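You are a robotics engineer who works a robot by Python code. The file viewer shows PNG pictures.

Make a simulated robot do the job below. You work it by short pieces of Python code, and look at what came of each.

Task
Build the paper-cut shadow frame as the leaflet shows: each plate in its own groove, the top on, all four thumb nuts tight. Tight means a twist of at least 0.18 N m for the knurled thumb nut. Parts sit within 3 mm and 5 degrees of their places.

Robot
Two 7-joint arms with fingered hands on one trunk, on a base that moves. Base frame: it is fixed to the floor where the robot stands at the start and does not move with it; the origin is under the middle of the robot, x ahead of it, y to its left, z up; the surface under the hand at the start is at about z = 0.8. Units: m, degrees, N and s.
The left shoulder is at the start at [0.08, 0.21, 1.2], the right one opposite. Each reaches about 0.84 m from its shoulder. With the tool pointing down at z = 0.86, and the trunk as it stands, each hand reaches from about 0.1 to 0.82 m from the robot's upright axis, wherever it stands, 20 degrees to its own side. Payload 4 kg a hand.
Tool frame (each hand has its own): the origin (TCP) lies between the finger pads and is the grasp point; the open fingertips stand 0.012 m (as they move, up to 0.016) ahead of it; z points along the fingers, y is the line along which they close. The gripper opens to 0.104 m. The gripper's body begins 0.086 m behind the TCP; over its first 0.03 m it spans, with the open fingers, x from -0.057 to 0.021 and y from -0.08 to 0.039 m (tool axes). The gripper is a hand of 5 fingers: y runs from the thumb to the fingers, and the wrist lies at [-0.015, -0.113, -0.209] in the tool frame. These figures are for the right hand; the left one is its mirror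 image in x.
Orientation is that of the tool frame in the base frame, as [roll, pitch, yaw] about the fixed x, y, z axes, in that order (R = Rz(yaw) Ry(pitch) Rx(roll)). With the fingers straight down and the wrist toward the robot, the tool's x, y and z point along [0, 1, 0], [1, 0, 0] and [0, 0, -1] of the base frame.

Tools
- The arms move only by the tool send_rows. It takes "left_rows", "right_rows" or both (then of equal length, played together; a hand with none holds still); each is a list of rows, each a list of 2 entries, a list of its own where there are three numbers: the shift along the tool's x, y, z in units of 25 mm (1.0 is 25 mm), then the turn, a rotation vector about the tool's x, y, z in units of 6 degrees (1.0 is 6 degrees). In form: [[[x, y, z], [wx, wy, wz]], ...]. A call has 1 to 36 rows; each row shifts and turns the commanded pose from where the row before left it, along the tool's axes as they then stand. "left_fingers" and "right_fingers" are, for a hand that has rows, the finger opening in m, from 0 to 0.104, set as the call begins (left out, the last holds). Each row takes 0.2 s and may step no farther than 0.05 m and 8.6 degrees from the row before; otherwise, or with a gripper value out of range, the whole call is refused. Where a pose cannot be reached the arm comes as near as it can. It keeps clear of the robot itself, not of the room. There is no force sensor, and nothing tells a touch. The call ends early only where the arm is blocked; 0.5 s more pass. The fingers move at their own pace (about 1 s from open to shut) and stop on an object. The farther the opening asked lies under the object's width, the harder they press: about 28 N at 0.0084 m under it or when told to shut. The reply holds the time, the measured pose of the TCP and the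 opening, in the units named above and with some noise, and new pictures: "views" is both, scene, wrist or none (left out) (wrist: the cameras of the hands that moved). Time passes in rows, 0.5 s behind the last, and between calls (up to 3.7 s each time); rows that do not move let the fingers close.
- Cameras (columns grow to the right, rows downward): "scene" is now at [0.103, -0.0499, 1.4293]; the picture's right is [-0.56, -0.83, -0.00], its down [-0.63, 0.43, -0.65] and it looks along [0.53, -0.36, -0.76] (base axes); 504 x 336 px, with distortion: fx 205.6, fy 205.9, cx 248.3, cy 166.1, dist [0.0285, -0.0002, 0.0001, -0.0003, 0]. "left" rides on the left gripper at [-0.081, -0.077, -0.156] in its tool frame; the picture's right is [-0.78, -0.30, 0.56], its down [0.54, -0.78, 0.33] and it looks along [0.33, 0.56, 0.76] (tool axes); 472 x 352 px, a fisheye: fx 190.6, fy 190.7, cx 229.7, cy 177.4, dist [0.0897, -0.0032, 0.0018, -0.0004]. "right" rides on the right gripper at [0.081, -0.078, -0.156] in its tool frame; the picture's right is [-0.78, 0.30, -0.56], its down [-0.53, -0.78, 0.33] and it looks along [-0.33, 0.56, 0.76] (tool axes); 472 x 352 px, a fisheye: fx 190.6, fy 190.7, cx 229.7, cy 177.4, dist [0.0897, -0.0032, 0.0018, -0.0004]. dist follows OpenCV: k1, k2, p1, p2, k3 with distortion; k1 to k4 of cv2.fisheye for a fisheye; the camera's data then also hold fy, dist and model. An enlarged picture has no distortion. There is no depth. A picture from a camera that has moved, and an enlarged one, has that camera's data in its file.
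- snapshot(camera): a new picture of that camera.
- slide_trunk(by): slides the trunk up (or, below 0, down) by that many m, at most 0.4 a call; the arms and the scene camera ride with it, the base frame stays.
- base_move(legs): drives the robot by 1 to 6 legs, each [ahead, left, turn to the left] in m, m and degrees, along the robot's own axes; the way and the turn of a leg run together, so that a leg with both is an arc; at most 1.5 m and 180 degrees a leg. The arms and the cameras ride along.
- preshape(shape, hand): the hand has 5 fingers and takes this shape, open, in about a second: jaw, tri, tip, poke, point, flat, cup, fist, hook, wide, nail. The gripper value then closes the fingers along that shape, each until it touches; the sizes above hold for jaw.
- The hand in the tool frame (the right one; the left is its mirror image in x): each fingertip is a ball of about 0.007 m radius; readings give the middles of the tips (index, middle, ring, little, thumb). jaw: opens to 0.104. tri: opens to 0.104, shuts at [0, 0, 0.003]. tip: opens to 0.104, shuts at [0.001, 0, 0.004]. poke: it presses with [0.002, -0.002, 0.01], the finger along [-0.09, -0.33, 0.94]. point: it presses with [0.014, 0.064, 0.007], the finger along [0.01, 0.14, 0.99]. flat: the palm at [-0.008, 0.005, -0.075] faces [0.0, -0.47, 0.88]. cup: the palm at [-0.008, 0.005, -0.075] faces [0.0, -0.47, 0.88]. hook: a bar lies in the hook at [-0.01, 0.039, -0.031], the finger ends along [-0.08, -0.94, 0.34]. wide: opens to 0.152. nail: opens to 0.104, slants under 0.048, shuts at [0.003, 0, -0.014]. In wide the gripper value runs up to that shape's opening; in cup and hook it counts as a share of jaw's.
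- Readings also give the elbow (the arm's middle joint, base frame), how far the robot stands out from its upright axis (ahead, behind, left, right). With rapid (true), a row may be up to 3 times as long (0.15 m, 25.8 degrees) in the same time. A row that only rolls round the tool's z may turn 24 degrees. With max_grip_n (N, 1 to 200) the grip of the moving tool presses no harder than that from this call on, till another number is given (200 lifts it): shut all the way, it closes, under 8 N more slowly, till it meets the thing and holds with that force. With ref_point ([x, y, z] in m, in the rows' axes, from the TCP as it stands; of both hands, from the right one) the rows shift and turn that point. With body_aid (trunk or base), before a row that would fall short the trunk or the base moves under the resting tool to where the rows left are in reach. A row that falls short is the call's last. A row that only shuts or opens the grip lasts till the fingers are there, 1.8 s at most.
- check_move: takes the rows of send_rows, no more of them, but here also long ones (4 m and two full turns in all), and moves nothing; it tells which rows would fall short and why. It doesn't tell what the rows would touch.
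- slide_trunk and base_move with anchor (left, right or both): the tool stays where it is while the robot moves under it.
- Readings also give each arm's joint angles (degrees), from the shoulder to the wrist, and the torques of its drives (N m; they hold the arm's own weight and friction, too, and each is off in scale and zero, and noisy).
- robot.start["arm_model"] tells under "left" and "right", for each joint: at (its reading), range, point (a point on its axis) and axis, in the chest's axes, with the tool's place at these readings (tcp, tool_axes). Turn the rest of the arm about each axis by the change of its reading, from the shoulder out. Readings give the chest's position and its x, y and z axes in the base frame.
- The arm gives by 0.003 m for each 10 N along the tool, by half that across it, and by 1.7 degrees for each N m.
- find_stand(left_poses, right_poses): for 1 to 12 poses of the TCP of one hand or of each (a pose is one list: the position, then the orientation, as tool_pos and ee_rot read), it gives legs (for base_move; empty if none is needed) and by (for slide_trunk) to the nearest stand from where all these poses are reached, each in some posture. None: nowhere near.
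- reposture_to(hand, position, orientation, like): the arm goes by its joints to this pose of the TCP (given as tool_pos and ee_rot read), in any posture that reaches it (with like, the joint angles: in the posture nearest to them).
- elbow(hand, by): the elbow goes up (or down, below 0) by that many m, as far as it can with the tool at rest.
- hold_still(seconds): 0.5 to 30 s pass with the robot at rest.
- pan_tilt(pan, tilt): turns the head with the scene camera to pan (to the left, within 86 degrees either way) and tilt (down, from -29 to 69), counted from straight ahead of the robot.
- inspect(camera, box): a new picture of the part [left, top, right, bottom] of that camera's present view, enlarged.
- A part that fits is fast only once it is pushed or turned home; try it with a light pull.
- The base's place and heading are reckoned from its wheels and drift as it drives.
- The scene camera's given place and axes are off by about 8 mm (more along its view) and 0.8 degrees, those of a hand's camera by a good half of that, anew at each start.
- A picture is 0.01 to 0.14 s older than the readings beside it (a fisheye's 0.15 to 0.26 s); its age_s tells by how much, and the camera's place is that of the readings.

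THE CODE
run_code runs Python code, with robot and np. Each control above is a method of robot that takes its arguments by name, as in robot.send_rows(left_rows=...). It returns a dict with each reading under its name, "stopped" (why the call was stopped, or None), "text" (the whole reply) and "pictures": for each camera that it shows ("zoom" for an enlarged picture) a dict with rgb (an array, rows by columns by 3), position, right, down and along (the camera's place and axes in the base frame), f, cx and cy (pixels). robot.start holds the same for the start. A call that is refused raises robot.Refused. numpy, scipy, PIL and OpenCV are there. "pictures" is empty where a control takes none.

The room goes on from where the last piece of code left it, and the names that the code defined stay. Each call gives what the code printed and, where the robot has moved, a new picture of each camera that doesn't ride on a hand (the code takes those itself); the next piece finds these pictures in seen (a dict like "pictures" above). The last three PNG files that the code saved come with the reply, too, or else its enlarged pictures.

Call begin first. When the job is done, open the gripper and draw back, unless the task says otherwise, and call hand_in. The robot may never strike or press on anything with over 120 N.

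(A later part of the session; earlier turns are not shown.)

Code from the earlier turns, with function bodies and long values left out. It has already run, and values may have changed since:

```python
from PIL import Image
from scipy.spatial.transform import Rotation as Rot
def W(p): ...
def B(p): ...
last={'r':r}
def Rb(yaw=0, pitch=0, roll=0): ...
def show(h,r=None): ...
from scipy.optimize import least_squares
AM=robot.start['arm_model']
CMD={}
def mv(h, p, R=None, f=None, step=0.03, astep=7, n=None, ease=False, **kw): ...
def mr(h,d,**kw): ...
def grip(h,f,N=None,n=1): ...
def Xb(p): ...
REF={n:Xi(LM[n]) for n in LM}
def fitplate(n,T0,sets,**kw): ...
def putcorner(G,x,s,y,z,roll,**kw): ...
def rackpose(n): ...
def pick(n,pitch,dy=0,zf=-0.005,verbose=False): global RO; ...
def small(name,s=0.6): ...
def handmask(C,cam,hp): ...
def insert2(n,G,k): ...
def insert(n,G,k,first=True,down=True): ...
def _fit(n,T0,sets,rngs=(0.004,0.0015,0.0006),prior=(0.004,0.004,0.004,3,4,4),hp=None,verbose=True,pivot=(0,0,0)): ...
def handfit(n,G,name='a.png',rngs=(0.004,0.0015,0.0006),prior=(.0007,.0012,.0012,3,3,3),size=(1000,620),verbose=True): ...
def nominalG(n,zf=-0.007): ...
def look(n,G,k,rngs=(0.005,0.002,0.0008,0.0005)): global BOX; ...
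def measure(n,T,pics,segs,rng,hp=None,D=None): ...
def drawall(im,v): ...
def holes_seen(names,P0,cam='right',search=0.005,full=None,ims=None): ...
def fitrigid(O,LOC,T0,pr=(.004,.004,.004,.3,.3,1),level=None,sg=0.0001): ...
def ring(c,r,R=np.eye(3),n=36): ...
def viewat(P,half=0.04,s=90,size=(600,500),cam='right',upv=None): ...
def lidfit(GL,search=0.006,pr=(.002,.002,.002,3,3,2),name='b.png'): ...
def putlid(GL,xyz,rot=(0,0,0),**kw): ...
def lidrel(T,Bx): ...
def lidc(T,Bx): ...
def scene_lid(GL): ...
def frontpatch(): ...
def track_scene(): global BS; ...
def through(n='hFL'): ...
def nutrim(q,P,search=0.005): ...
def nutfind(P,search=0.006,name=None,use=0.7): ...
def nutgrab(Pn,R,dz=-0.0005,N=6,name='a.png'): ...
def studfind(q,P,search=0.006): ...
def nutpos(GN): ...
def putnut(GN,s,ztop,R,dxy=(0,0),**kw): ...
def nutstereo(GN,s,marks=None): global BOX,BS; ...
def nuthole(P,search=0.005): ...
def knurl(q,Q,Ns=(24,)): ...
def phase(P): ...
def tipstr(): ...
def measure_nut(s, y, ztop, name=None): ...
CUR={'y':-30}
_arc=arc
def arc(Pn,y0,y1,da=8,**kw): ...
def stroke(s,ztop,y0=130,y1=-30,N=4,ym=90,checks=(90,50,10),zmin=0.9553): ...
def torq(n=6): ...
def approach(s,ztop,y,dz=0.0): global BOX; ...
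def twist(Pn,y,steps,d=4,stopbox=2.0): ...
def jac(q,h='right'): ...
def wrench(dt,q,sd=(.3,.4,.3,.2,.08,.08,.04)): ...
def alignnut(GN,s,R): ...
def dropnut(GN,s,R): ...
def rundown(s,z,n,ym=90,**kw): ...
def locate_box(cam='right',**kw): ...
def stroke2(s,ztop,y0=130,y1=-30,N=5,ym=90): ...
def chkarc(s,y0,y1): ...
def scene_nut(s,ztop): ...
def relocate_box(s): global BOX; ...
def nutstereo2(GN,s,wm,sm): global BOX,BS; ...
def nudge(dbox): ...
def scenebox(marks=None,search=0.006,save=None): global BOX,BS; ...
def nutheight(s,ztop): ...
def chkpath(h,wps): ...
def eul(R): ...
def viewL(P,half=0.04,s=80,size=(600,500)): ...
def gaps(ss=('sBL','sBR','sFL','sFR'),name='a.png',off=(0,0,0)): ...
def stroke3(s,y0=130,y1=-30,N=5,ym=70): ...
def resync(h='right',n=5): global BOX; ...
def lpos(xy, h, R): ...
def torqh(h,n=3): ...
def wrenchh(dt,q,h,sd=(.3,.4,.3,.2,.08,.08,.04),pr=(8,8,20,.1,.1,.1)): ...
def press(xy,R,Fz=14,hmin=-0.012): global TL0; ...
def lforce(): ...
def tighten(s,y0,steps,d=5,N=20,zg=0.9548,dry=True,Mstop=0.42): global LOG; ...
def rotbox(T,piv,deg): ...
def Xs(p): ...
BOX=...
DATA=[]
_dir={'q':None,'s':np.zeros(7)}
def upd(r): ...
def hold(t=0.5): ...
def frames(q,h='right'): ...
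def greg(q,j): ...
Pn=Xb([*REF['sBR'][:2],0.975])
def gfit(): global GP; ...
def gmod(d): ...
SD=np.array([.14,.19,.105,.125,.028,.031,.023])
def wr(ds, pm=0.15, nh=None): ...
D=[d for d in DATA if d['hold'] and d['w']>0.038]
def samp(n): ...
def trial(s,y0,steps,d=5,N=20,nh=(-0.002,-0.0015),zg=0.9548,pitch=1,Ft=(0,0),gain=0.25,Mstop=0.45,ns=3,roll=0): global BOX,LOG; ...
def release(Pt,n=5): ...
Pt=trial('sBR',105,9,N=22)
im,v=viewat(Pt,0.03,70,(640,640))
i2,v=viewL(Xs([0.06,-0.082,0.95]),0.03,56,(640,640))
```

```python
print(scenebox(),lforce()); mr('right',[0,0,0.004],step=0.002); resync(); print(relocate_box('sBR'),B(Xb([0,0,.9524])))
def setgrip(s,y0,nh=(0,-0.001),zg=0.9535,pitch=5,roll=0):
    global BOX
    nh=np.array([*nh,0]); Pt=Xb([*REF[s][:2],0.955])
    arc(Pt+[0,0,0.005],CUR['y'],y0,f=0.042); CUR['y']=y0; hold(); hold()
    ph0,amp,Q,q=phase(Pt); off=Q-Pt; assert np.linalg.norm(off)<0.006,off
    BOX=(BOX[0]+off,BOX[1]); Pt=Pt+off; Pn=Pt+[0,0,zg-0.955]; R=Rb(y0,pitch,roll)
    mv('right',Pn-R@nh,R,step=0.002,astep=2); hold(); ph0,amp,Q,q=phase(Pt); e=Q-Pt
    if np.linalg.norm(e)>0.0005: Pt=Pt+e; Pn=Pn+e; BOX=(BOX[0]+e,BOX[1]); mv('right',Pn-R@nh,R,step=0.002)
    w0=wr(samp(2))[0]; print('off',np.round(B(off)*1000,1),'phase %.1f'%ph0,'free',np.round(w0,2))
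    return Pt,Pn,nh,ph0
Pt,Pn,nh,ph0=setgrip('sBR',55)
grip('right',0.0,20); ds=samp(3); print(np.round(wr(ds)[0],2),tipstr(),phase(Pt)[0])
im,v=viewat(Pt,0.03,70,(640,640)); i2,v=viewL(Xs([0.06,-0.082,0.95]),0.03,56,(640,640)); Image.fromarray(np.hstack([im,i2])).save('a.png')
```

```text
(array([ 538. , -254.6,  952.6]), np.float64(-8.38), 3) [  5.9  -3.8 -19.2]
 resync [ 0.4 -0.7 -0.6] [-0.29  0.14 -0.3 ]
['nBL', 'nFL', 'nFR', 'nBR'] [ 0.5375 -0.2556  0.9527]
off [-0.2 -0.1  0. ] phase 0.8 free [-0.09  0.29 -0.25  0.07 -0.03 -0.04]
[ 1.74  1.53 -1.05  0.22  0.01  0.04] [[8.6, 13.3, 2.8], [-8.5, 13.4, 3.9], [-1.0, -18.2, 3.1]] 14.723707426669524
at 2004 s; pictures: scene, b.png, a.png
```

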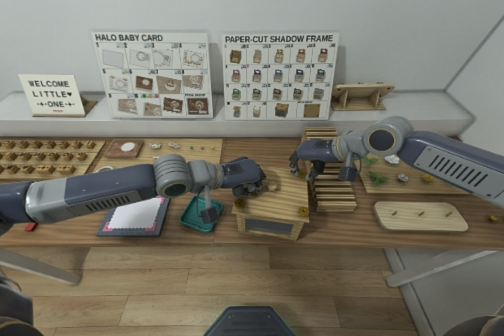

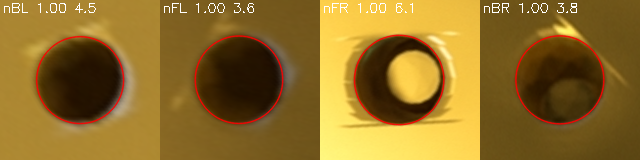

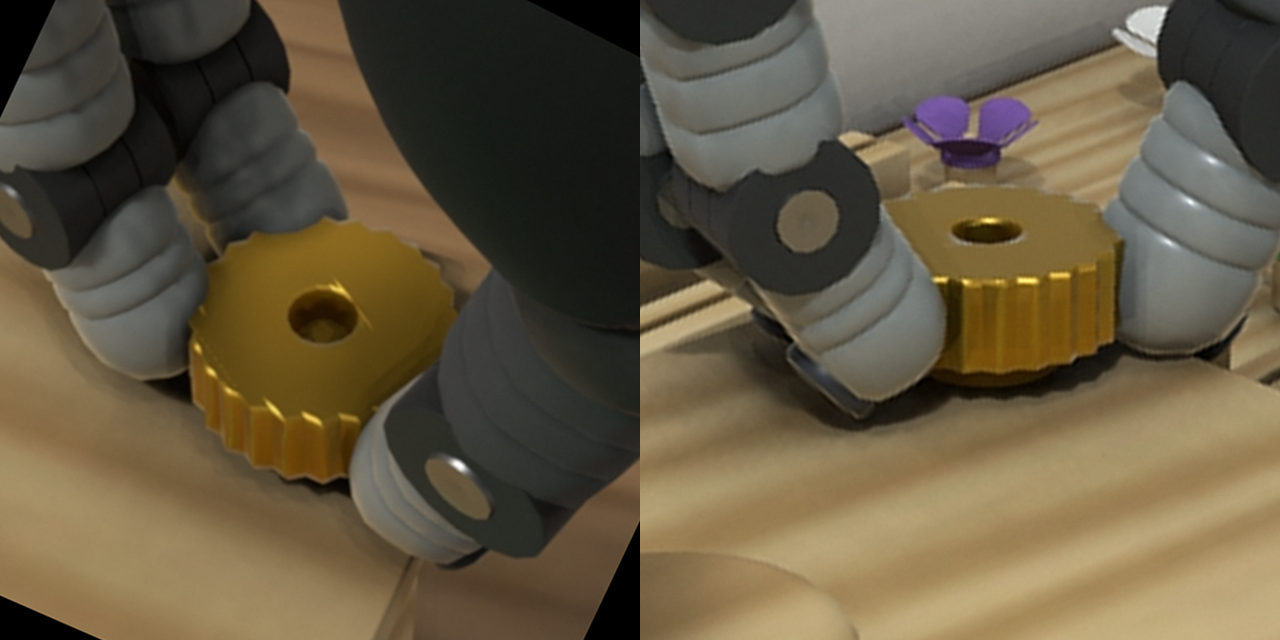

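```python
def turn(s,Pt,Pn,nh,ph0,steps,d=5,pitch=5,roll=0,Mstop=0.45,ns=3,gain=0.5):
    global LOG,BOX
    LOG=[]; php=ph0; tot=0; y=CUR['y']; b0=scenebox(); R=Rb(y,pitch,roll); ih0=None; Pn=Pn.copy(); Pt0=Pt.copy()
    for i in range(steps+1):
        if i: y-=d; R=Rb(y,pitch,roll); mv('right',Pn-R@nh,R,astep=2.5); CUR['y']=y
        ds=samp(ns); ph,amp,Q,q=phase(Pt); ih=R.T@(Q-CMD['right'][0]); w,sd,res=wr(ds,nh=ih*[1,1,0]+[0,0,0.004])
        if ih0 is None: ih0=ih; Q0=Q-Pn
        exp=-d/2 if i else 0; dph=(ph-php-exp+7.5)%15-7.5+exp; tot+=dph; php=ph; b=scenebox()
        F=R.T@W(w[:3]); M=R.T@W(w[3:]); LOG.append((y,tot,w,ds)); tp=np.array(last['r']['right_fingertips'])
        print('%d turned %.1f Mz %.2f(%.2f,%.1f) Ftool'%(y,tot,-w[5],sd,res),np.round(F,1),'Mxy',np.round(M[:2],2),'nut',np.round(ih[:2]*1000,1),'w %.1f'%(ds[-1]['w']*1000),b[1],tipstr())
        if np.linalg.norm(Q-Pt)<0.003: Pt=Q; Pn=Pn+gain*((Q-Q0)-Pn)*[1,1,0]
        if abs(b[1]-b0[1])>1.0 or np.linalg.norm((b[0]-b0[0])[:2])>3 or -w[5]>Mstop or np.hypot(*F[:2])>8 or tp[1][1]<0.009 or tp[0][1]<0.008 or tp[4][1]>-0.0145: print('stop'); break
    BOX=(BOX[0]+(Pt-Pt0),BOX[1])
    return Pt
Pt=turn('sBR',Pt,Pn,nh,ph0,6)
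im,v=viewat(Pt,0.03,70,(640,640)); i2,v=viewL(Xs([0.06,-0.082,0.95]),0.03,56,(640,640)); Image.fromarray(np.hstack([im,i2])).save('a.png')
release(Pt)
```

```text
55 turned -1.0 Mz 0.06(0.05,6.0) Ftool [-0.3  2.7  1.6] Mxy [-0.18  0.07] nut [-0.6 -0.7] w 16.3 -8.41 [[8.6, 13.3, 2.8], [-8.5, 13.4, 3.9], [-1.0, -18.2, 3.1]]
50 turned -2.1 Mz 0.20(0.05,7.0) Ftool [0.5 1.5 0.7] Mxy [-0.14  0.01] nut [-0.7 -0.6] w 14.5 -8.37 [[8.8, 13.3, 3.7], [-8.9, 15.0, 4.8], [-1.0, -18.2, 2.8]]
45 turned -2.9 Mz 0.31(0.06,5.7) Ftool [-0.   0.   2.9] Mxy [-0.06  0.02] nut [-0.1 -0.1] w 14.9 -8.4 [[7.8, 14.3, 3.0], [-8.9, 15.0, 4.8], [-2.0, -17.5, 2.9]]
40 turned -3.0 Mz 0.49(0.06,5.2) Ftool [1.2 0.6 2.9] Mxy [-0.09  0.03] nut [ 1.3 -0.2] w 14.7 -8.42 [[8.5, 13.8, 2.5], [-10.1, 13.8, 4.3], [-2.3, -18.1, 2.5]]
stop
held [-1.65  1.65 -2.61  0.1   0.04 -0.5 ] sd 0.067 open [-0.4   0.26  0.35 -0.02 -0.12 -0.12] phase 12.9 -> 14.6
at 2020 s; pictures: scene, a.png
```

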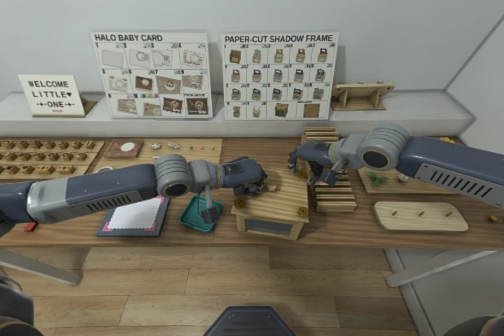

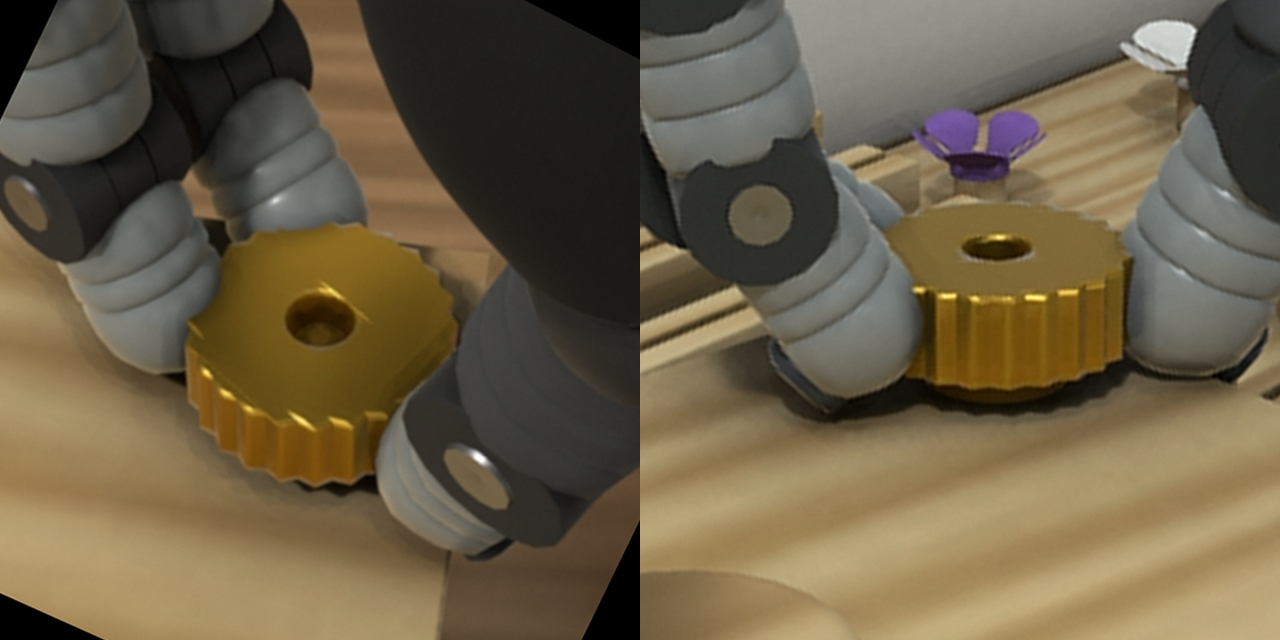

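```python
op=samp(4)
for y,tot,w,ds in LOG:
    print(y,np.round(ds[-1]['q']),np.round(np.mean([d['t']-gmod(d) for d in ds],0),2),ds[-1]['s'])
print('open',np.round(op[-1]['q']),np.round(np.mean([d['t']-gmod(d) for d in op],0),2),op[-1]['s'])
J=jac(op[-1]['q']); print(np.round(J,3)); u_,s_,vt=np.linalg.svd(J/SD[:,None]); print('null',np.round(u_[:,-1]/SD,1))
gfit()
for y,tot,w,ds in LOG:
    w,sd,res=wr(ds); print(y,np.round(w,2),round(sd,3),round(res,1))
print(wr(op))
```

```text
55 [ 61.  86. -97. 101.  99. -44. -21.] [-0.63 -1.31  0.37 -0.04  0.14  0.55  0.1 ] [ 1.  1. -1.  1. -1.  1.  1.]
50 [ 62.  88. -98. 104.  94. -41. -12.] [-0.28 -1.24  0.34  0.06  0.16  0.34  0.19] [ 1.  1. -1.  1. -1.  1.  1.]
45 [  61.   91. -100.  106.   88.  -38.   -1.] [ 0.31 -1.17 -0.83 -0.37  0.05 -0.27  0.24] [-1.  1. -1.  1. -1.  1.  1.]
40 [  61.   92. -101.  108.   80.  -38.   11.] [-0.03 -1.47 -0.7  -0.03  0.34 -0.12  0.43] [-1.  1. -1.  1. -1.  1.  1.]
open [  61.   91. -101.  108.   79.  -38.   12.] [ 0.01 -0.82  0.4   0.09 -0.01  0.08  0.05] [-1. -1. -1.  1. -1.  1.  1.]
[[ 0.052 -0.403  0.001  0.002 -0.002 -1.   ]
 [ 0.118 -0.215  0.149 -0.876 -0.482 -0.001]
 [ 0.213  0.128  0.379  0.482 -0.876  0.025]
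 [-0.347  0.312  0.019  0.159  0.116  0.981]
 [-0.126  0.115 -0.004  0.664  0.722 -0.193]
 [ 0.115  0.163  0.13   0.747 -0.648  0.15 ]
 [-0.014  0.034  0.01   0.516  0.422 -0.746]]
null [-1.   4.8 -3.5 -0.   2.3  4.8  1.5]
 j1 rms 0.142 pairdiff 0.142 off -2.18 fric -0.006
 j2 rms 0.193 pairdiff 0.200 off -0.68 fric -0.062
 j3 rms 0.109 pairdiff 0.119 off -0.23 fric 0.004
 j4 rms 0.124 pairdiff 0.138 off -1.03 fric -0.033
 j5 rms 0.028 pairdiff 0.027 off -0.09 fric -0.005
 j6 rms 0.030 pairdiff 0.033 off -0.04 fric -0.011
 j7 rms 0.023 pairdiff 0.025 off -0.42 fric -0.014
55 [ 1.87  1.92 -1.18  0.12 -0.01 -0.02] 0.051 1.1
50 [ 0.65  1.25 -0.59  0.08 -0.04 -0.16] 0.053 0.4
45 [ 0.2  -0.15 -2.95  0.1   0.04 -0.23] 0.054 0.8
40 [ 0.01  1.04 -3.04  0.17  0.06 -0.38] 0.063 1.1
(array([-0.0402,  0.0287,  0.1343, -0.0031, -0.0049, -0.0118]), np.float64(0.045933896304614065), np.float64(0.04930633993593061))
at 2022 s; pictures: scene
```

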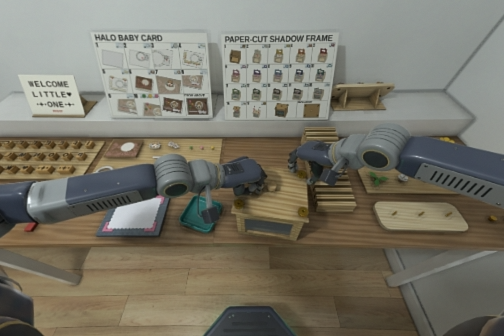

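```python
def setgrip(s,y0,nh=(-0.0005,-0.001),zg=0.9538,pitch=5,roll=0,dry=(0,)):
    global BOX
    nh=np.array([*nh,0]); Pt=Xb([*REF[s][:2],0.955])
    arc(Pt+[0,0,0.005],CUR['y'],y0,f=0.042); CUR['y']=y0; hold(); hold()
    ph0,amp,Q,q=phase(Pt); off=Q-Pt; assert np.linalg.norm(off)<0.006,off
    BOX=(BOX[0]+off,BOX[1]); Pt=Pt+off; Pn=Pt+[0,0,zg-0.955]; R=Rb(y0,pitch,roll)
    for dy in dry:
        Rd=Rb(y0-dy,pitch,roll); mv('right',Pn+[0,0,0.003]-Rd@nh,Rd,step=0.002,astep=4); samp(2)
    mv('right',Pn-R@nh,R,step=0.002,astep=4); hold(); ph0,amp,Q,q=phase(Pt); e=Q-Pt
    if np.linalg.norm(e)>0.0005: Pt=Pt+e; Pn=Pn+e; BOX=(BOX[0]+e,BOX[1]); mv('right',Pn-R@nh,R,step=0.002)
    ds=samp(2); gfit(); w0,sd,res=wr(ds); print('off',np.round(B(off)*1000,1),'phase %.1f'%ph0,'free',np.round(w0,2),round(res,1))
    return Pt,Pn,nh,ph0
_gfit=gfit
import io,contextlib
def gfit():
    with contextlib.redirect_stdout(io.StringIO()): _gfit()
def release(Pt,n=5):
    ds=samp(n); p1=phase(Pt)[0]; grip('right',0.042,n=3); op=samp(5); gfit(); w,sd,res=wr(ds); w2=wr(op)[0]
    print('held-open',np.round(w-w2,2),'sd %.3f res %.1f'%(sd,res),'open Mz %.2f'%w2[5],'phase %.1f -> %.1f'%(p1,phase(Pt)[0]))
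    print('refit:',' '.join('%d:%.1f/%.2f'%(y,tot,-wr(d_)[0][5]) for y,tot,_,d_ in LOG))
Pt,Pn,nh,ph0=setgrip('sBR',100,dry=(15,30))
grip('right',0.0,20); Pt=turn('sBR',Pt,Pn,nh,ph0,8,d=4,Mstop=0.42)
im,v=viewat(Pt,0.03,70,(640,640)); i2,v=viewL(Xs([0.06,-0.082,0.95]),0.03,56,(640,640)); Image.fromarray(np.hstack([im,i2])).save('a.png')
release(Pt)
```

```text
off [ 1.5 -2.5  0. ] phase 14.8 free [-0.04  0.33 -0.21 -0.03  0.01 -0.  ] 0.9
100 turned -0.8 Mz 0.05(0.05,0.9) Ftool [0.2 1.  0.2] Mxy [-0.05 -0.07] nut [-0.9 -1.1] w 16.6 -8.41 [[9.3, 11.4, 3.7], [-7.9, 14.9, 3.9], [1.3, -19.1, 2.2]]
96 turned -0.4 Mz -0.05(0.05,1.0) Ftool [-1.5 -0.6  0.7] Mxy [-0.09  0.13] nut [-1.5 -0.9] w 16.8 -8.41 [[9.3, 11.4, 3.7], [-7.9, 14.9, 3.9], [1.3, -19.1, 2.2]]
92 turned -1.0 Mz -0.04(0.06,0.9) Ftool [-4.2 -1.3  1.2] Mxy [-0.06  0.15] nut [-2.9 -1.3] w 14.7 -8.4 [[8.1, 11.1, 3.0], [-7.9, 14.9, 3.9], [1.3, -17.4, 2.0]]
88 turned -1.7 Mz -0.07(0.07,1.0) Ftool [-8.2 -1.2  1.3] Mxy [-0.14  0.16] nut [-2.9 -0.8] w 15.1 -8.42 [[8.5, 11.2, 3.2], [-7.9, 14.9, 3.9], [1.2, -17.4, 1.7]]
stop
held-open [ 7.94 -1.1  -0.85  0.04 -0.01 -0.01] sd 0.071 res 0.5 open Mz 0.03 phase 13.8 -> 14.9
refit: 100:-0.8/0.06 96:-0.4/-0.03 92:-1.0/-0.03 88:-1.7/-0.07
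at 2051 s; pictures: scene, a.png
```

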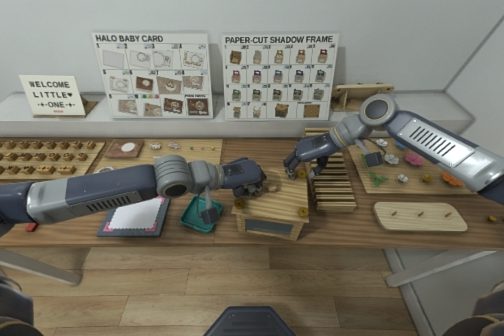

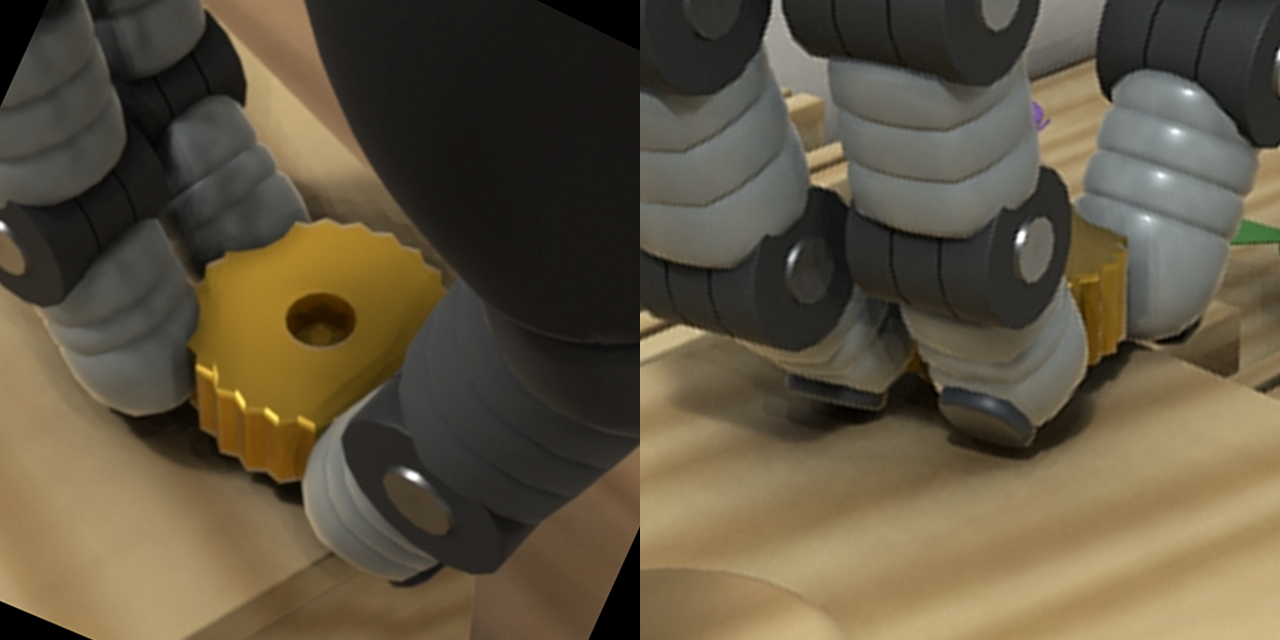

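```python
mr('right',[0,0,0.045],step=0.012); r=upd(robot.preshape(shape='poke',hand='right')); hold(); print(tipstr())
n0=len(DATA); CALD=[]
TIPR=np.array([0.0015,0.002,0.004])
def rpos(xy,h,R): return Xb([xy[0],xy[1],0.949+h])-R@TIPR
def free(n=3):
    for i in range(n): hold(); DATA[-1]['w']=0.04; DATA[-1]['poke']=True
def loaded(n=3):
    for i in range(n): hold(); DATA[-1]['bad']=True; DATA[-1]['tip']=np.array(last['r']['right_fingertips'][0]); DATA[-1]['R']=CMD['right'][1]
    return DATA[-n:]
def calspot(xy,yaw,pitch=20):
    R=Rb(yaw,pitch); mv('right',rpos(xy,0.045,R),R,step=0.015); mv('right',rpos(xy,0.008,R),R,step=0.008); free(4); gfit()
    for h in np.arange(0.001,-0.0091,-0.002):
        mv('right',rpos(xy,h,R),R,step=0.003); ds=loaded(1); w=wr(ds)[0]
        if w[2]<-7: break
    p=CMD['right'][0].copy()
    for d in ([0,0],[0.003,0],[-0.003,0],[0,0.003],[0,-0.003]):
        mv('right',p+W(np.array([*d,0])),R,step=0.002); ds=loaded(4); CALD.append(ds); w,sd,res=wr(ds); print(yaw,d,np.round(w,2),round(res,1),np.round(ds[-1]['tip']*1000,1))
    mv('right',p,R,step=0.002); mv('right',rpos(xy,0.008,R),R,step=0.005); free(4); mv('right',rpos(xy,0.045,R),R,step=0.012)
calspot((0.0,-0.068),75); print(scenebox(),lforce())
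```

```text
[[1.5, 1.1, 3.9], [-9.1, -4.2, -46.3], [7.2, -2.6, -40.5]]
75 [0, 0] [ -0.64  -0.73 -10.68  -0.03  -0.     0.06] 0.5 [ 2.1 -0.1  3.6]
75 [0.003, 0] [ 2.67  2.05 -9.81  0.07 -0.04  0.04] 1.1 [2.2 3.9 4. ]
75 [-0.003, 0] [-3.62  0.18 -9.48 -0.03 -0.   -0.  ] 2.1 [1.9 3.1 4.2]
75 [0, 0.003] [ 1.9   2.59 -9.76  0.02 -0.02  0.  ] 0.5 [1.7 2.8 4.8]
75 [0, -0.003] [ 1.17 -3.35 -9.43  0.04  0.1   0.19] 2.5 [2.6 2.7 4.2]
(array([ 538.3, -254.5,  952.6]), np.float64(-8.41), 2) [  3.    0.7 -19.6]
at 2087 s; pictures: scene, 5787_zoom.png, 5788_zoom.png, 5789_zoom.png
```

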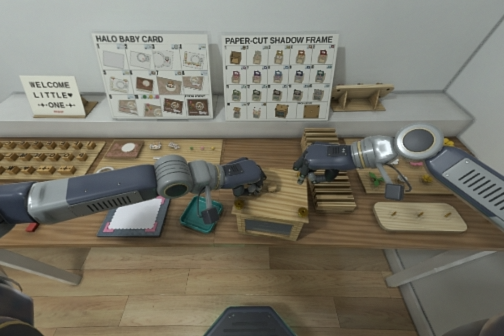

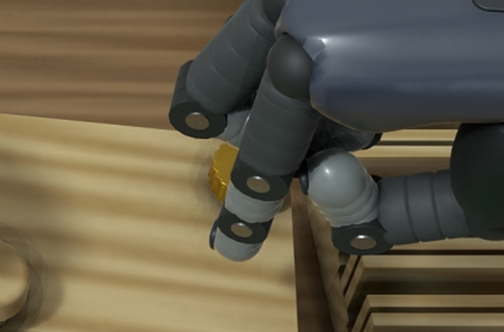

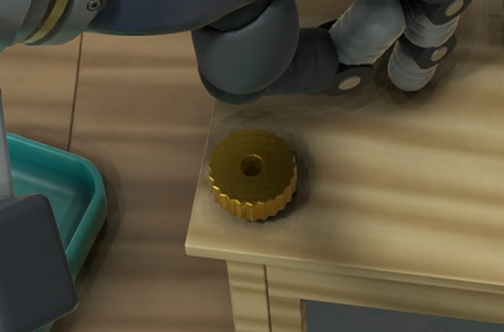

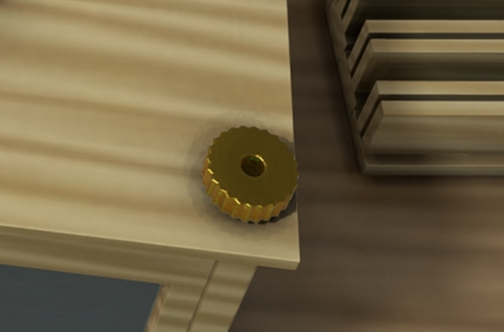

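```python
calspot((0.0,-0.068),100); calspot((0.0,-0.068),50,15); gfit()
def fitscales():
    Js=[];dts=[]
    for ds in CALD:
        dt=np.mean([d['t']-gmod(d) for d in ds],0); J=jac(ds[-1]['q'])
        rc=B(ds[-1]['R']@np.mean([d['tip'] for d in ds],0))+[0,0,-0.007]
        Sx=np.array([[0,-rc[2],rc[1]],[rc[2],0,-rc[0]],[-rc[1],rc[0],0]]); Js.append(J[:,:3]+J[:,3:]@Sx); dts.append(dt)
    sd=np.sqrt(SD**2/4+(0.3*SD)**2)
    def f(x):
        out=[]
        for J,dt in zip(Js,dts):
            A=(J*x[:,None])/sd[:,None]; F=np.linalg.lstsq(A,dt/sd,rcond=None)[0]; out.append(A@F-dt/sd)
        return np.r_[np.concatenate(out),(x-1)/0.08]
    s=least_squares(f,np.ones(7)); print('scales',np.round(s.x,3),'rms',np.sqrt(np.mean(f(np.ones(7))[:-7]**2)*7/4),'->',np.sqrt(np.mean(s.fun[:-7]**2)*7/4),'sd',np.round(np.sqrt(np.diag(np.linalg.inv(s.jac.T@s.jac))),3))
    return s.x
KS=fitscales(); print(scenebox(save='a.png'),lforce())
```

```text
100 [0, 0] [ 1.57  1.03 -8.59  0.01  0.06  0.13] 0.4 [1.6 1.  2.7]
100 [0.003, 0] [ 1.77  1.   -7.02  0.03  0.02  0.06] 1.8 [1.9 3.2 4.3]
100 [-0.003, 0] [-3.33 -0.92 -9.71 -0.02  0.06  0.1 ] 0.7 [1.9 3.2 4.3]
100 [0, 0.003] [ 2.84  2.98 -9.74 -0.03  0.07  0.12] 0.4 [2.1 3.8 4.2]
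100 [0, -0.003] [ 0.92 -2.67 -9.08  0.   -0.    0.06] 1.5 [1.9 2.5 4. ]
50 [0, 0] [-1.4  -1.09 -5.86 -0.11  0.03 -0.02] 0.6 [ 1.6 -1.2  3.7]
50 [0.003, 0] [ 3.31 -0.05 -7.73 -0.    0.08  0.15] 0.4 [2.2 3.5 3.5]
50 [-0.003, 0] [-2.8  -1.2  -6.93 -0.18  0.11  0.05] 1.3 [ 1.9 -0.2  3.1]
50 [0, 0.003] [ -2.46  -0.01 -10.04  -0.15  -0.04  -0.07] 1.9 [ 2.4 -4.3  1.6]
50 [0, -0.003] [ 1.15 -2.1  -7.16  0.07  0.19  0.39] 0.9 [ 4.1 -8.3 -1. ]
scales [0.95  0.922 0.933 1.024 0.973 1.038 1.128] rms 2.008727873857333 -> 1.1937901620392364 sd [0.046 0.042 0.03  0.036 0.031 0.035 0.04 ]
(array([ 538.3, -254.2,  952.6]), np.float64(-8.44), 2) [  0.8   4.3 -19.4]
at 2148 s; pictures: scene, a.png
```

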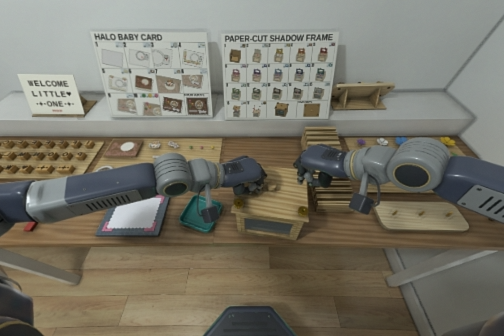

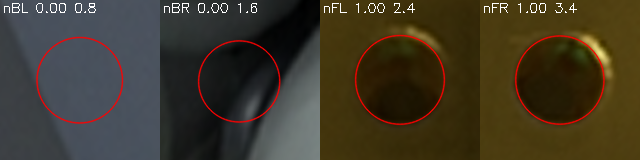

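```python
def wr(ds,pm=0.15,nh=None,ks=None):
    ks=KS if ks is None else ks
    dt=np.mean([d['t']-gmod(d) for d in ds],0)/ks; J=jac(ds[-1]['q']); sd=np.sqrt(SD**2/len(ds)+(0.02*dt)**2+(0.3*SD)**2)
    A=np.r_[J/sd[:,None],np.diag([1/20,1/20,1/20,1/pm,1/pm,1/2.])]; x=np.linalg.lstsq(A,np.r_[dt/sd,np.zeros(6)],rcond=None)[0]
    C=np.linalg.inv(A.T@A); res=np.linalg.norm((J@x-dt)/sd)
    if nh is not None:
        r_=B(CMD['right'][1]@nh); x=x.copy(); x[3:]-=np.cross(r_,x[:3])
    return x,np.sqrt(C[5,5]),res
for ds in CALD: w,sd,res=wr(ds); print(np.round(w,2),round(res,1))
grp=[];cur=[]
for d in DATA[:n0]:
    if d['hold'] and d['w']<0.038: cur.append(d)
    elif cur: grp.append(cur); cur=[]
for g in grp:
    w,sd,res=wr(g); print('%.0f'%g[0]['time'],len(g),np.round(w,2),'%.3f %.1f'%(sd,res))
```

```text
[ -0.75  -0.51 -11.03  -0.06  -0.04  -0.03] 0.9
[  2.71   2.26 -10.04   0.02  -0.04  -0.01] 0.5
[-3.4   0.27 -9.73 -0.03 -0.   -0.  ] 1.0
[  1.98   2.81 -10.09   0.    -0.02  -0.03] 0.3
[ 1.05 -3.25 -9.44 -0.08  0.08  0.09] 1.6
[ 1.39  1.19 -9.   -0.    0.05  0.08] 1.1
[ 1.67  1.1  -7.24 -0.01  0.01  0.03] 1.6
[ -3.5   -0.75 -10.3    0.     0.02   0.04] 0.4
[  2.71   3.16 -10.17  -0.05   0.07   0.1 ] 0.8
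[ 0.56 -2.59 -9.36 -0.07 -0.07 -0.04] 1.0
[-1.54 -0.94 -6.59 -0.03 -0.09 -0.09] 0.9
[ 3.1   0.29 -8.43  0.03 -0.05  0.02] 0.7
[-2.91 -1.05 -7.64 -0.11  0.02 -0.01] 0.8
[ -2.55   0.22 -10.75  -0.11  -0.13  -0.14] 1.0
[ 0.91 -1.78 -7.95  0.12  0.03  0.25] 1.7
1965 3 [ 3.19 -0.19  0.54  0.06  0.01  0.02] 0.049 2.7
1968 3 [ 3.69  2.17 -0.16 -0.03  0.07  0.11] 0.050 1.0
1970 3 [3.92 2.33 1.16 0.02 0.08 0.07] 0.050 0.4
1972 3 [ 0.32 -0.71  1.78  0.04 -0.15 -0.14] 0.049 1.1
1975 3 [ 0.58 -0.68  0.37 -0.07 -0.14 -0.18] 0.049 1.1
1978 3 [ 0.06 -3.25 -0.09  0.06 -0.28 -0.26] 0.050 1.2
1980 3 [ 4.46 -0.72 -0.2  -0.08  0.27 -0.02] 0.050 1.4
1983 8 [ -2.86 -12.05  -3.66  -0.07   0.14  -0.04] 0.053 0.9
2003 6 [ 1.67  1.7  -0.85  0.1   0.    0.01] 0.042 0.3
2007 3 [ 0.52  1.26 -0.44  0.07 -0.06 -0.15] 0.053 0.3
2010 3 [ 0.16 -0.27 -3.18  0.17  0.   -0.19] 0.053 1.3
2012 8 [-0.74  0.87 -3.17  0.27  0.14 -0.24] 0.045 1.6
2036 3 [-0.25  1.   -0.12  0.06 -0.03 -0.04] 0.055 1.1
2038 3 [ 1.56 -0.41 -0.67  0.06  0.13  0.04] 0.055 0.9
2040 3 [ 4.15 -1.07 -1.01 -0.    0.12  0.03] 0.057 1.0
2043 8 [ 8.11 -1.34 -0.58 -0.01  0.1   0.03] 0.052 0.7
at 2148 s; pictures: none, as the robot has not moved
```

```python
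for d in DATA:
    if d.get('poke'): d['bad']=True
gfit(); w,sd,res=wr(grp[11]); print('good run again',np.round(w,2),np.round(wr(grp[11],ks=np.ones(7))[0],2))
mr('right',[0,0,0.01],step=0.01); r=upd(robot.preshape(shape='tri',hand='right')); grip('right',0.042,20,n=3)
mv('right',Xb([0.06,-0.082,1.0]),Rb(60,1),step=0.015); CUR['y']=60; resync()
P=approach('sBR',0.955,60,dz=0.003); print(relocate_box('sBR'),B(Xb([0,0,.9524])))
Pt,Pn,nh,ph0=setgrip('sBR',60,zg=0.9535,dry=(20,40))
grip('right',0.0,24); Pt=turn('sBR',Pt,Pn,nh,ph0,8,d=5,Mstop=0.55)
im,v=viewat(Pt,0.03,70,(640,640)); i2,v=viewL(Xs([0.06,-0.082,0.95]),0.03,56,(640,640)); Image.fromarray(np.hstack([im,i2])).save('a.png')
release(Pt)
```

```text
good run again [-0.72  0.83 -3.16  0.27  0.15 -0.23] [-0.89  1.1  -2.88  0.17  0.12 -0.36]
 resync [ 1.2  1.1 -0.6] [-0.36 -0.04 -0.4 ]
 approach: marks 3 nut off [-0.6 -0.1  0. ] rim 12.75
['nBL', 'nFL', 'nFR', 'nBR'] [ 0.5401 -0.2529  0.9542]
off [-0.2 -0.5  0. ] phase 15.0 free [-1.16 -0.27  1.36 -0.12 -0.09 -0.09] 0.5
60 turned -1.1 Mz 0.00(0.05,0.7) Ftool [-1.2  1.8  2.8] Mxy [-0.11  0.  ] nut [-0.3 -0.6] w 10.9 -8.43 [[10.9, 9.4, 4.0], [-9.8, 13.9, 4.7], [-0.7, -17.4, 2.6]]
55 turned -2.2 Mz -0.01(0.05,0.5) Ftool [-1.   1.1  0.4] Mxy [-0.11  0.09] nut [-0.7 -0.2] w 11.5 -8.44 [[8.5, 9.1, 3.5], [-10.3, 14.3, 3.3], [-2.3, -17.0, 1.7]]
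50 turned -6.6 Mz 0.34(0.06,0.4) Ftool [-3.9  2.6 -0.2] Mxy [-0.06 -0.07] nut [-2.  -0.3] w 11.6 -8.46 [[8.1, 10.5, 4.0], [-11.6, 13.8, 3.6], [-2.4, -16.8, 1.8]]
45 turned -7.0 Mz 0.43(0.06,0.8) Ftool [-2.9  2.3  1.1] Mxy [ 0.01 -0.02] nut [-1.5 -0.9] w 10.6 -8.43 [[9.1, 10.0, 4.0], [-7.3, 13.9, 3.8], [-2.5, -17.8, 2.6]]
40 turned -8.7 Mz 0.43(0.06,1.1) Ftool [-5.1  3.5  0.8] Mxy [0.06 0.25] nut [-2.5 -0.6] w 10.9 -8.43 [[8.7, 9.0, 4.6], [-12.7, 13.0, 2.8], [-6.5, -18.0, 1.9]]
!! off [-5.8  3.7 -0.6] 1.3 None
35 turned -9.9 Mz 0.61(0.06,2.1) Ftool [-7.2  3.3  2.6] Mxy [0.29 0.13] nut [-3.2 -0.6] w 10.5 -8.44 [[9.0, 8.0, 4.1], [-12.7, 13.0, 2.8], [-8.2, -17.9, 1.7]]
stop
held-open [ 5.55 -3.78 -2.1   0.15  0.07 -0.57] sd 0.058 res 0.7 open Mz -0.07 phase 3.9 -> 7.1
refit: 60:-1.1/-0.01 55:-2.2/-0.02 50:-6.6/0.34 45:-7.0/0.46 40:-8.7/0.46 35:-9.9/0.63
at 2195 s; pictures: scene, b.png, a.png
```

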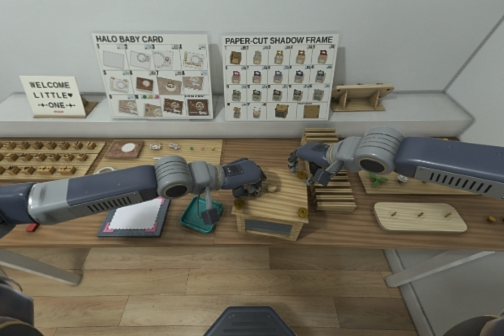

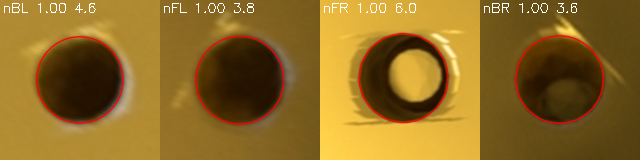

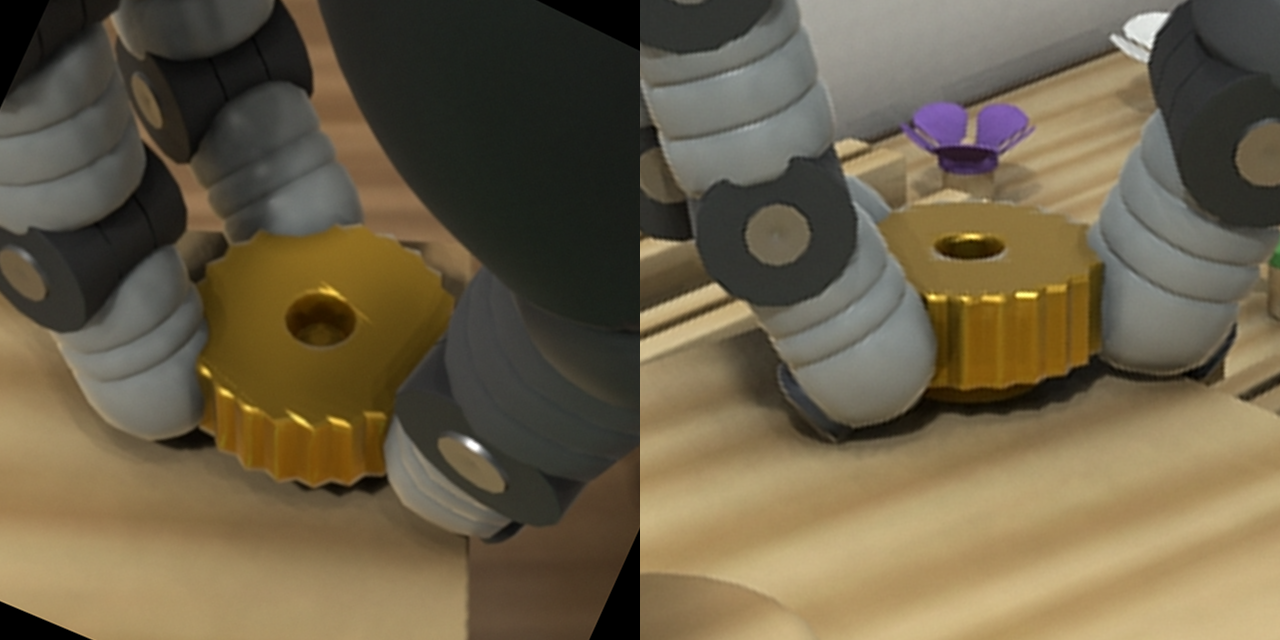

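```python
mr('right',[0,0,0.01],step=0.004); print(lforce())
P=approach('sFR',0.955,85,dz=0.003); resync(); print(relocate_box('sFR'),B(Xb([0,0,.9524])),scenebox())
Pq=Xb([*REF['sFR'][:2],0.954]); chkpath('right',[(B(Pq),Rb(y,5)) for y in (85,70,55,40,25,15)])
```

```text
[  2.4   2.8 -19.6]
 approach: marks 2 nut off [ 0.8 -0.7  0. ] rim 12.83
 resync [-1.1 -3.2 -1.7] [-0.17 -0.06 -0.48]
['nBR', 'nFL', 'nFR'] [ 0.5376 -0.2538  0.9528] (array([ 538.6, -254.1,  952.6]), np.float64(-8.51), 2)
6 every row is in reach
right fingertips at the last pose, as now bent (base frame): [[0.326, -0.479, 0.953], [0.324, -0.497, 0.953], [0.281, -0.506, 1.01], [0.278, -0.517, 1.016], [0.269, -0.479, 0.949]]
at 2208 s; pictures: scene, b.png
```

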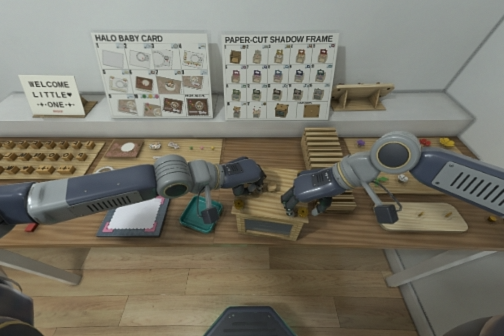

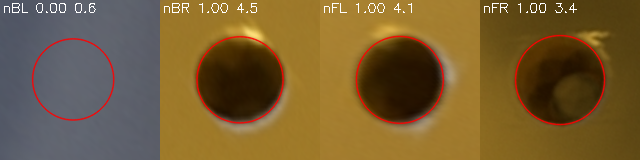

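```python
def look2(s,Pt):
    im,v=viewat(Pt,0.03,70,(560,560)); i2,v=viewL(Xs([*REF[s][:2],0.95]),0.03,64,(560,560)); Image.fromarray(np.hstack([im,i2])).save('a.png')
Pt,Pn,nh,ph0=setgrip('sFR',85,zg=0.9535,dry=(15,30,45,60))
grip('right',0.0,22); Pt=turn('sFR',Pt,Pn,nh,ph0,12,d=5,Mstop=0.48)
look2('sFR',Pt); release(Pt)
```

```text
off [ 1.5 -1.2  0. ] phase 3.5 free [-0.36 -0.27 -0.08  0.08 -0.1  -0.02] 1.2
85 turned -1.3 Mz -0.01(0.05,0.4) Ftool [-0.9  0.5 -0. ] Mxy [ 0.01 -0.06] nut [-0.8  0.1] w 16.9 -8.49 [[8.8, 12.5, 4.5], [-8.5, 15.0, 2.8], [-0.2, -16.4, 2.6]]
80 turned -2.3 Mz 0.03(0.05,1.1) Ftool [-3.6  0.4 -2.2] Mxy [0.08 0.03] nut [-1.5  0.3] w 15.9 -8.45 [[9.3, 12.8, 3.2], [-9.8, 15.5, 2.9], [-0.9, -16.9, 1.8]]
75 turned -4.7 Mz 0.16(0.05,0.8) Ftool [-3.   0.4 -0.1] Mxy [ 0.   -0.03] nut [-1.8  0. ] w 15.5 -8.48 [[8.1, 12.5, 3.1], [-8.5, 15.2, 2.9], [-1.0, -16.8, 1.6]]
70 turned -9.3 Mz 0.20(0.05,0.8) Ftool [-3.   1.5 -0.4] Mxy [ 0.06 -0.03] nut [-0.6 -0.2] w 15.6 -8.49 [[8.8, 11.5, 3.6], [-7.3, 15.6, 3.4], [1.1, -17.1, 2.5]]
65 turned -12.8 Mz 0.30(0.06,1.3) Ftool [-4.2  1.9 -2. ] Mxy [ 0.   -0.16] nut [-0.9 -0. ] w 15.8 -8.49 [[8.6, 11.3, 3.0], [-7.8, 15.2, 3.1], [1.1, -17.1, 2.1]]
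60 turned -13.1 Mz 0.27(0.06,1.4) Ftool [-0.6  1.8 -2.8] Mxy [ 0.01 -0.26] nut [1.2 1.2] w 15.9 -8.48 [[9.7, 12.8, 4.0], [-10.8, 12.8, 2.1], [1.1, -16.5, 1.7]]
55 turned -13.5 Mz -0.01(0.06,1.1) Ftool [-2.   3.6 -2.8] Mxy [0.06 0.09] nut [0.3 0.8] w 15.5 -8.49 [[9.2, 12.7, 3.8], [-10.8, 12.8, 2.1], [-0.6, -15.8, 0.8]]
50 turned -13.2 Mz 0.04(0.06,1.1) Ftool [-3.   4.4 -3. ] Mxy [0.14 0.12] nut [-0.6  0.2] w 15.4 -8.47 [[9.3, 11.5, 3.7], [-10.4, 14.3, 2.5], [-2.8, -17.4, 2.3]]
45 turned -14.1 Mz 0.32(0.06,1.4) Ftool [-2.5  5.5  0.7] Mxy [0.27 0.01] nut [-0.4 -0.6] w 14.6 -8.49 [[7.5, 12.1, 4.6], [-10.4, 13.0, 2.4], [-3.5, -17.3, 1.6]]
40 turned -16.8 Mz 0.08(0.06,1.3) Ftool [2.9 3.9 0.1] Mxy [0.13 0.32] nut [ 3.7 -1.2] w 14.7 -8.49 [[7.8, 14.2, 3.6], [-9.5, 12.0, 2.4], [-1.3, -18.5, 3.0]]
35 turned -17.3 Mz 0.37(0.06,1.1) Ftool [4.7 2.2 1.4] Mxy [0.03 0.03] nut [ 4.  -1.2] w 14.0 -8.5 [[7.8, 14.2, 3.6], [-8.1, 12.7, 2.4], [-2.2, -18.2, 3.2]]
30 turned -17.5 Mz 0.47(0.06,1.4) Ftool [6.4 1.6 1.1] Mxy [-0.03 -0.13] nut [ 4.7 -1.2] w 13.6 -8.52 [[9.5, 13.9, 4.2], [-8.8, 10.3, 2.1], [-2.9, -18.1, 1.3]]
25 turned -18.9 Mz 0.14(0.06,2.1) Ftool [7.6 3.8 1.8] Mxy [-0.19 -0.32] nut [ 5.8 -1.3] w 10.1 -8.89 [[9.6, 10.9, 3.4], [-9.3, 6.5, 1.2], [-2.7, -12.2, 1.7]]
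stop
held-open [-1.5   7.21  2.46  0.18  0.02  0.15] sd 0.058 res 2.6 open Mz -0.06 phase 13.7 -> 14.8
refit: 85:-1.3/-0.02 80:-2.3/0.02 75:-4.7/0.15 70:-9.3/0.19 65:-12.8/0.27 60:-13.1/0.25 55:-13.5/0.02 50:-13.2/0.14 45:-14.1/0.42 40:-16.8/0.19 35:-17.3/0.42 30:-17.5/0.45 25:-18.9/0.05
at 2265 s; pictures: scene, a.png
```

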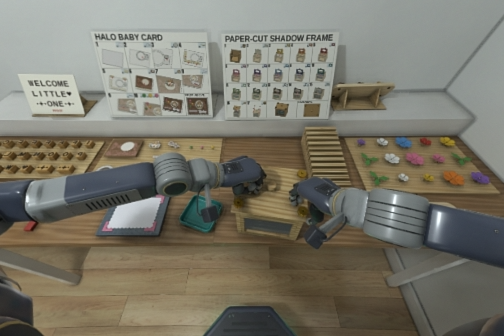

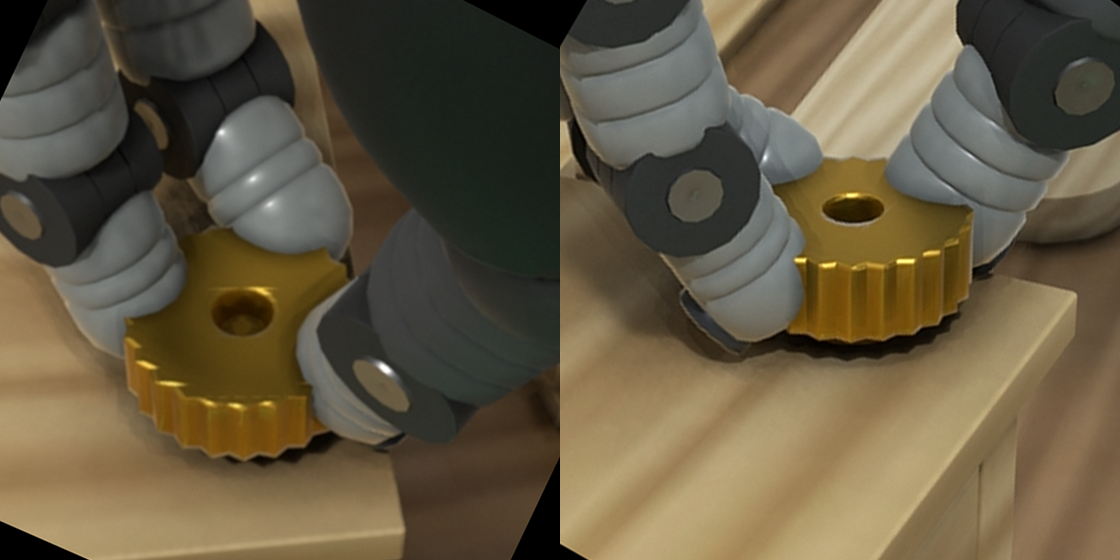

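```python
arc(Pt+[0,0,0.006],CUR['y'],65); CUR['y']=65; resync(); print(scenebox(),relocate_box('sFR'),B(Xb([0,0,.9524])),lforce())
Pt,Pn,nh,ph0=setgrip('sFR',65,zg=0.9525,dry=(12,25))
grip('right',0.0,22); Pt=turn('sFR',Pt,Pn,nh,ph0,6,d=4,Mstop=0.45)
look2('sFR',Pt); release(Pt)
```

```text
Traceback (most recent call last):
  File "code175", line 2, in <module>
    arc(Pt+[0,0,0.006],CUR['y'],65); CUR['y']=65; resync(); print(scenebox(),relocate_box('sFR'),B(Xb([0,0,.9524])),lforce())
    ~~~^^^^^^^^^^^^^^^^^^^^^^^^^^^^
  File "code103", line 3, in arc
    def arc(Pn,y0,y1,da=8,**kw): return _arc(Pn,y0,y1,da=min(da,8),**kw)
                                        ~~~~^^^^^^^^^^^^^^^^^^^^^^^^^^^^
  File "code100", line 7, in arc
    r=send('right',rows,f,**kw); CMD['right']=(p0,R0)
  File "code6", line 36, in send
    r=upd(robot.send_rows(**a,**kw))
          ~~~~~~~~~~~~~~~^^^^^^^^^^
Refused: row 1 steps farther than a row can; nothing moved
at 2265 s; pictures: scene
```

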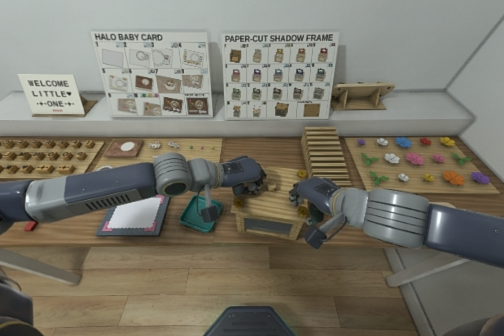

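```python
def arc(Pn,y0,y1,da=7,**kw): return _arc(Pn,y0,y1,da=min(da,7),**kw)
mr('right',[0,0,0.006],step=0.003)
arc(Pt+[0,0,0.006],CUR['y'],65); CUR['y']=65; resync(); print(scenebox(),relocate_box('sFR'),B(Xb([0,0,.9524])),lforce())
Pt,Pn,nh,ph0=setgrip('sFR',65,zg=0.9525,dry=(12,25))
grip('right',0.0,22); Pt=turn('sFR',Pt,Pn,nh,ph0,6,d=4,Mstop=0.45)
look2('sFR',Pt); release(Pt)
```

```text
resync [-3.2  2.  -0.2] [-0.5  -0.04 -0.  ]
(array([ 538.4, -253.2,  952.5]), np.float64(-8.92), 2) ['nFL', 'nFR'] [ 0.5364 -0.2543  0.9536] [  0.7   0.2 -19.8]
off [ 0.3 -0.4  0. ] phase 1.0 free [-0.21 -0.3   0.24  0.07 -0.02  0.05] 0.9
65 turned -0.8 Mz -0.10(0.05,1.5) Ftool [-0.9  0.2  0.2] Mxy [-0.07  0.1 ] nut [-0.5 -0.1] w 14.9 -8.9 [[8.8, 13.0, 3.9], [-9.5, 15.9, 3.8], [0.4, -15.9, 2.7]]
61 turned -2.9 Mz 0.11(0.06,0.4) Ftool [-2.7  0.  -1.2] Mxy [-0.04 -0.03] nut [-1.  -0.5] w 13.1 -8.93 [[9.1, 12.3, 3.6], [-9.8, 16.0, 4.1], [0.4, -15.9, 2.7]]
57 turned -2.5 Mz 0.12(0.06,1.0) Ftool [-3.4  1.4 -1.5] Mxy [0.01 0.03] nut [-0.9 -0.8] w 12.9 -8.92 [[9.5, 10.6, 3.8], [-9.2, 15.8, 3.9], [-0.8, -16.8, 3.2]]
53 turned -2.2 Mz 0.08(0.06,0.8) Ftool [-3.1  1.6 -1.7] Mxy [-0.09  0.21] nut [-0.5 -0.9] w 12.2 -8.91 [[9.5, 10.6, 3.8], [-9.2, 15.8, 3.9], [-1.1, -17.2, 3.3]]
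49 turned -4.8 Mz 0.36(0.06,1.3) Ftool [-1.9  1.8 -0.1] Mxy [-0.16  0.04] nut [-0.1 -0.8] w 12.2 -8.92 [[8.9, 11.7, 3.7], [-8.0, 15.5, 3.5], [-2.7, -16.6, 2.5]]
45 turned -5.6 Mz 0.45(0.06,0.9) Ftool [-1.3  0.4  1.4] Mxy [-0.09  0.13] nut [ 1.4 -0.8] w 11.5 -8.92 [[8.5, 13.6, 3.5], [-9.4, 14.0, 4.2], [-1.1, -17.4, 3.5]]
41 turned -6.4 Mz 0.56(0.06,2.2) Ftool [ 2.8 -0.9  0.2] Mxy [ 0.   -0.08] nut [ 1.  -0.5] w 11.5 -8.94 [[9.8, 12.4, 3.3], [-9.0, 15.1, 3.9], [-2.9, -16.8, 3.0]]
stop
held-open [-3.25  0.52  0.1   0.26 -0.09 -0.49] sd 0.053 res 2.2 open Mz 0.01 phase 9.6 -> 12.5
refit: 65:-0.8/-0.09 61:-2.9/0.12 57:-2.5/0.12 53:-2.2/0.09 49:-4.8/0.36 45:-5.6/0.44 41:-6.4/0.57
at 2308 s; pictures: scene, b.png, a.png
```

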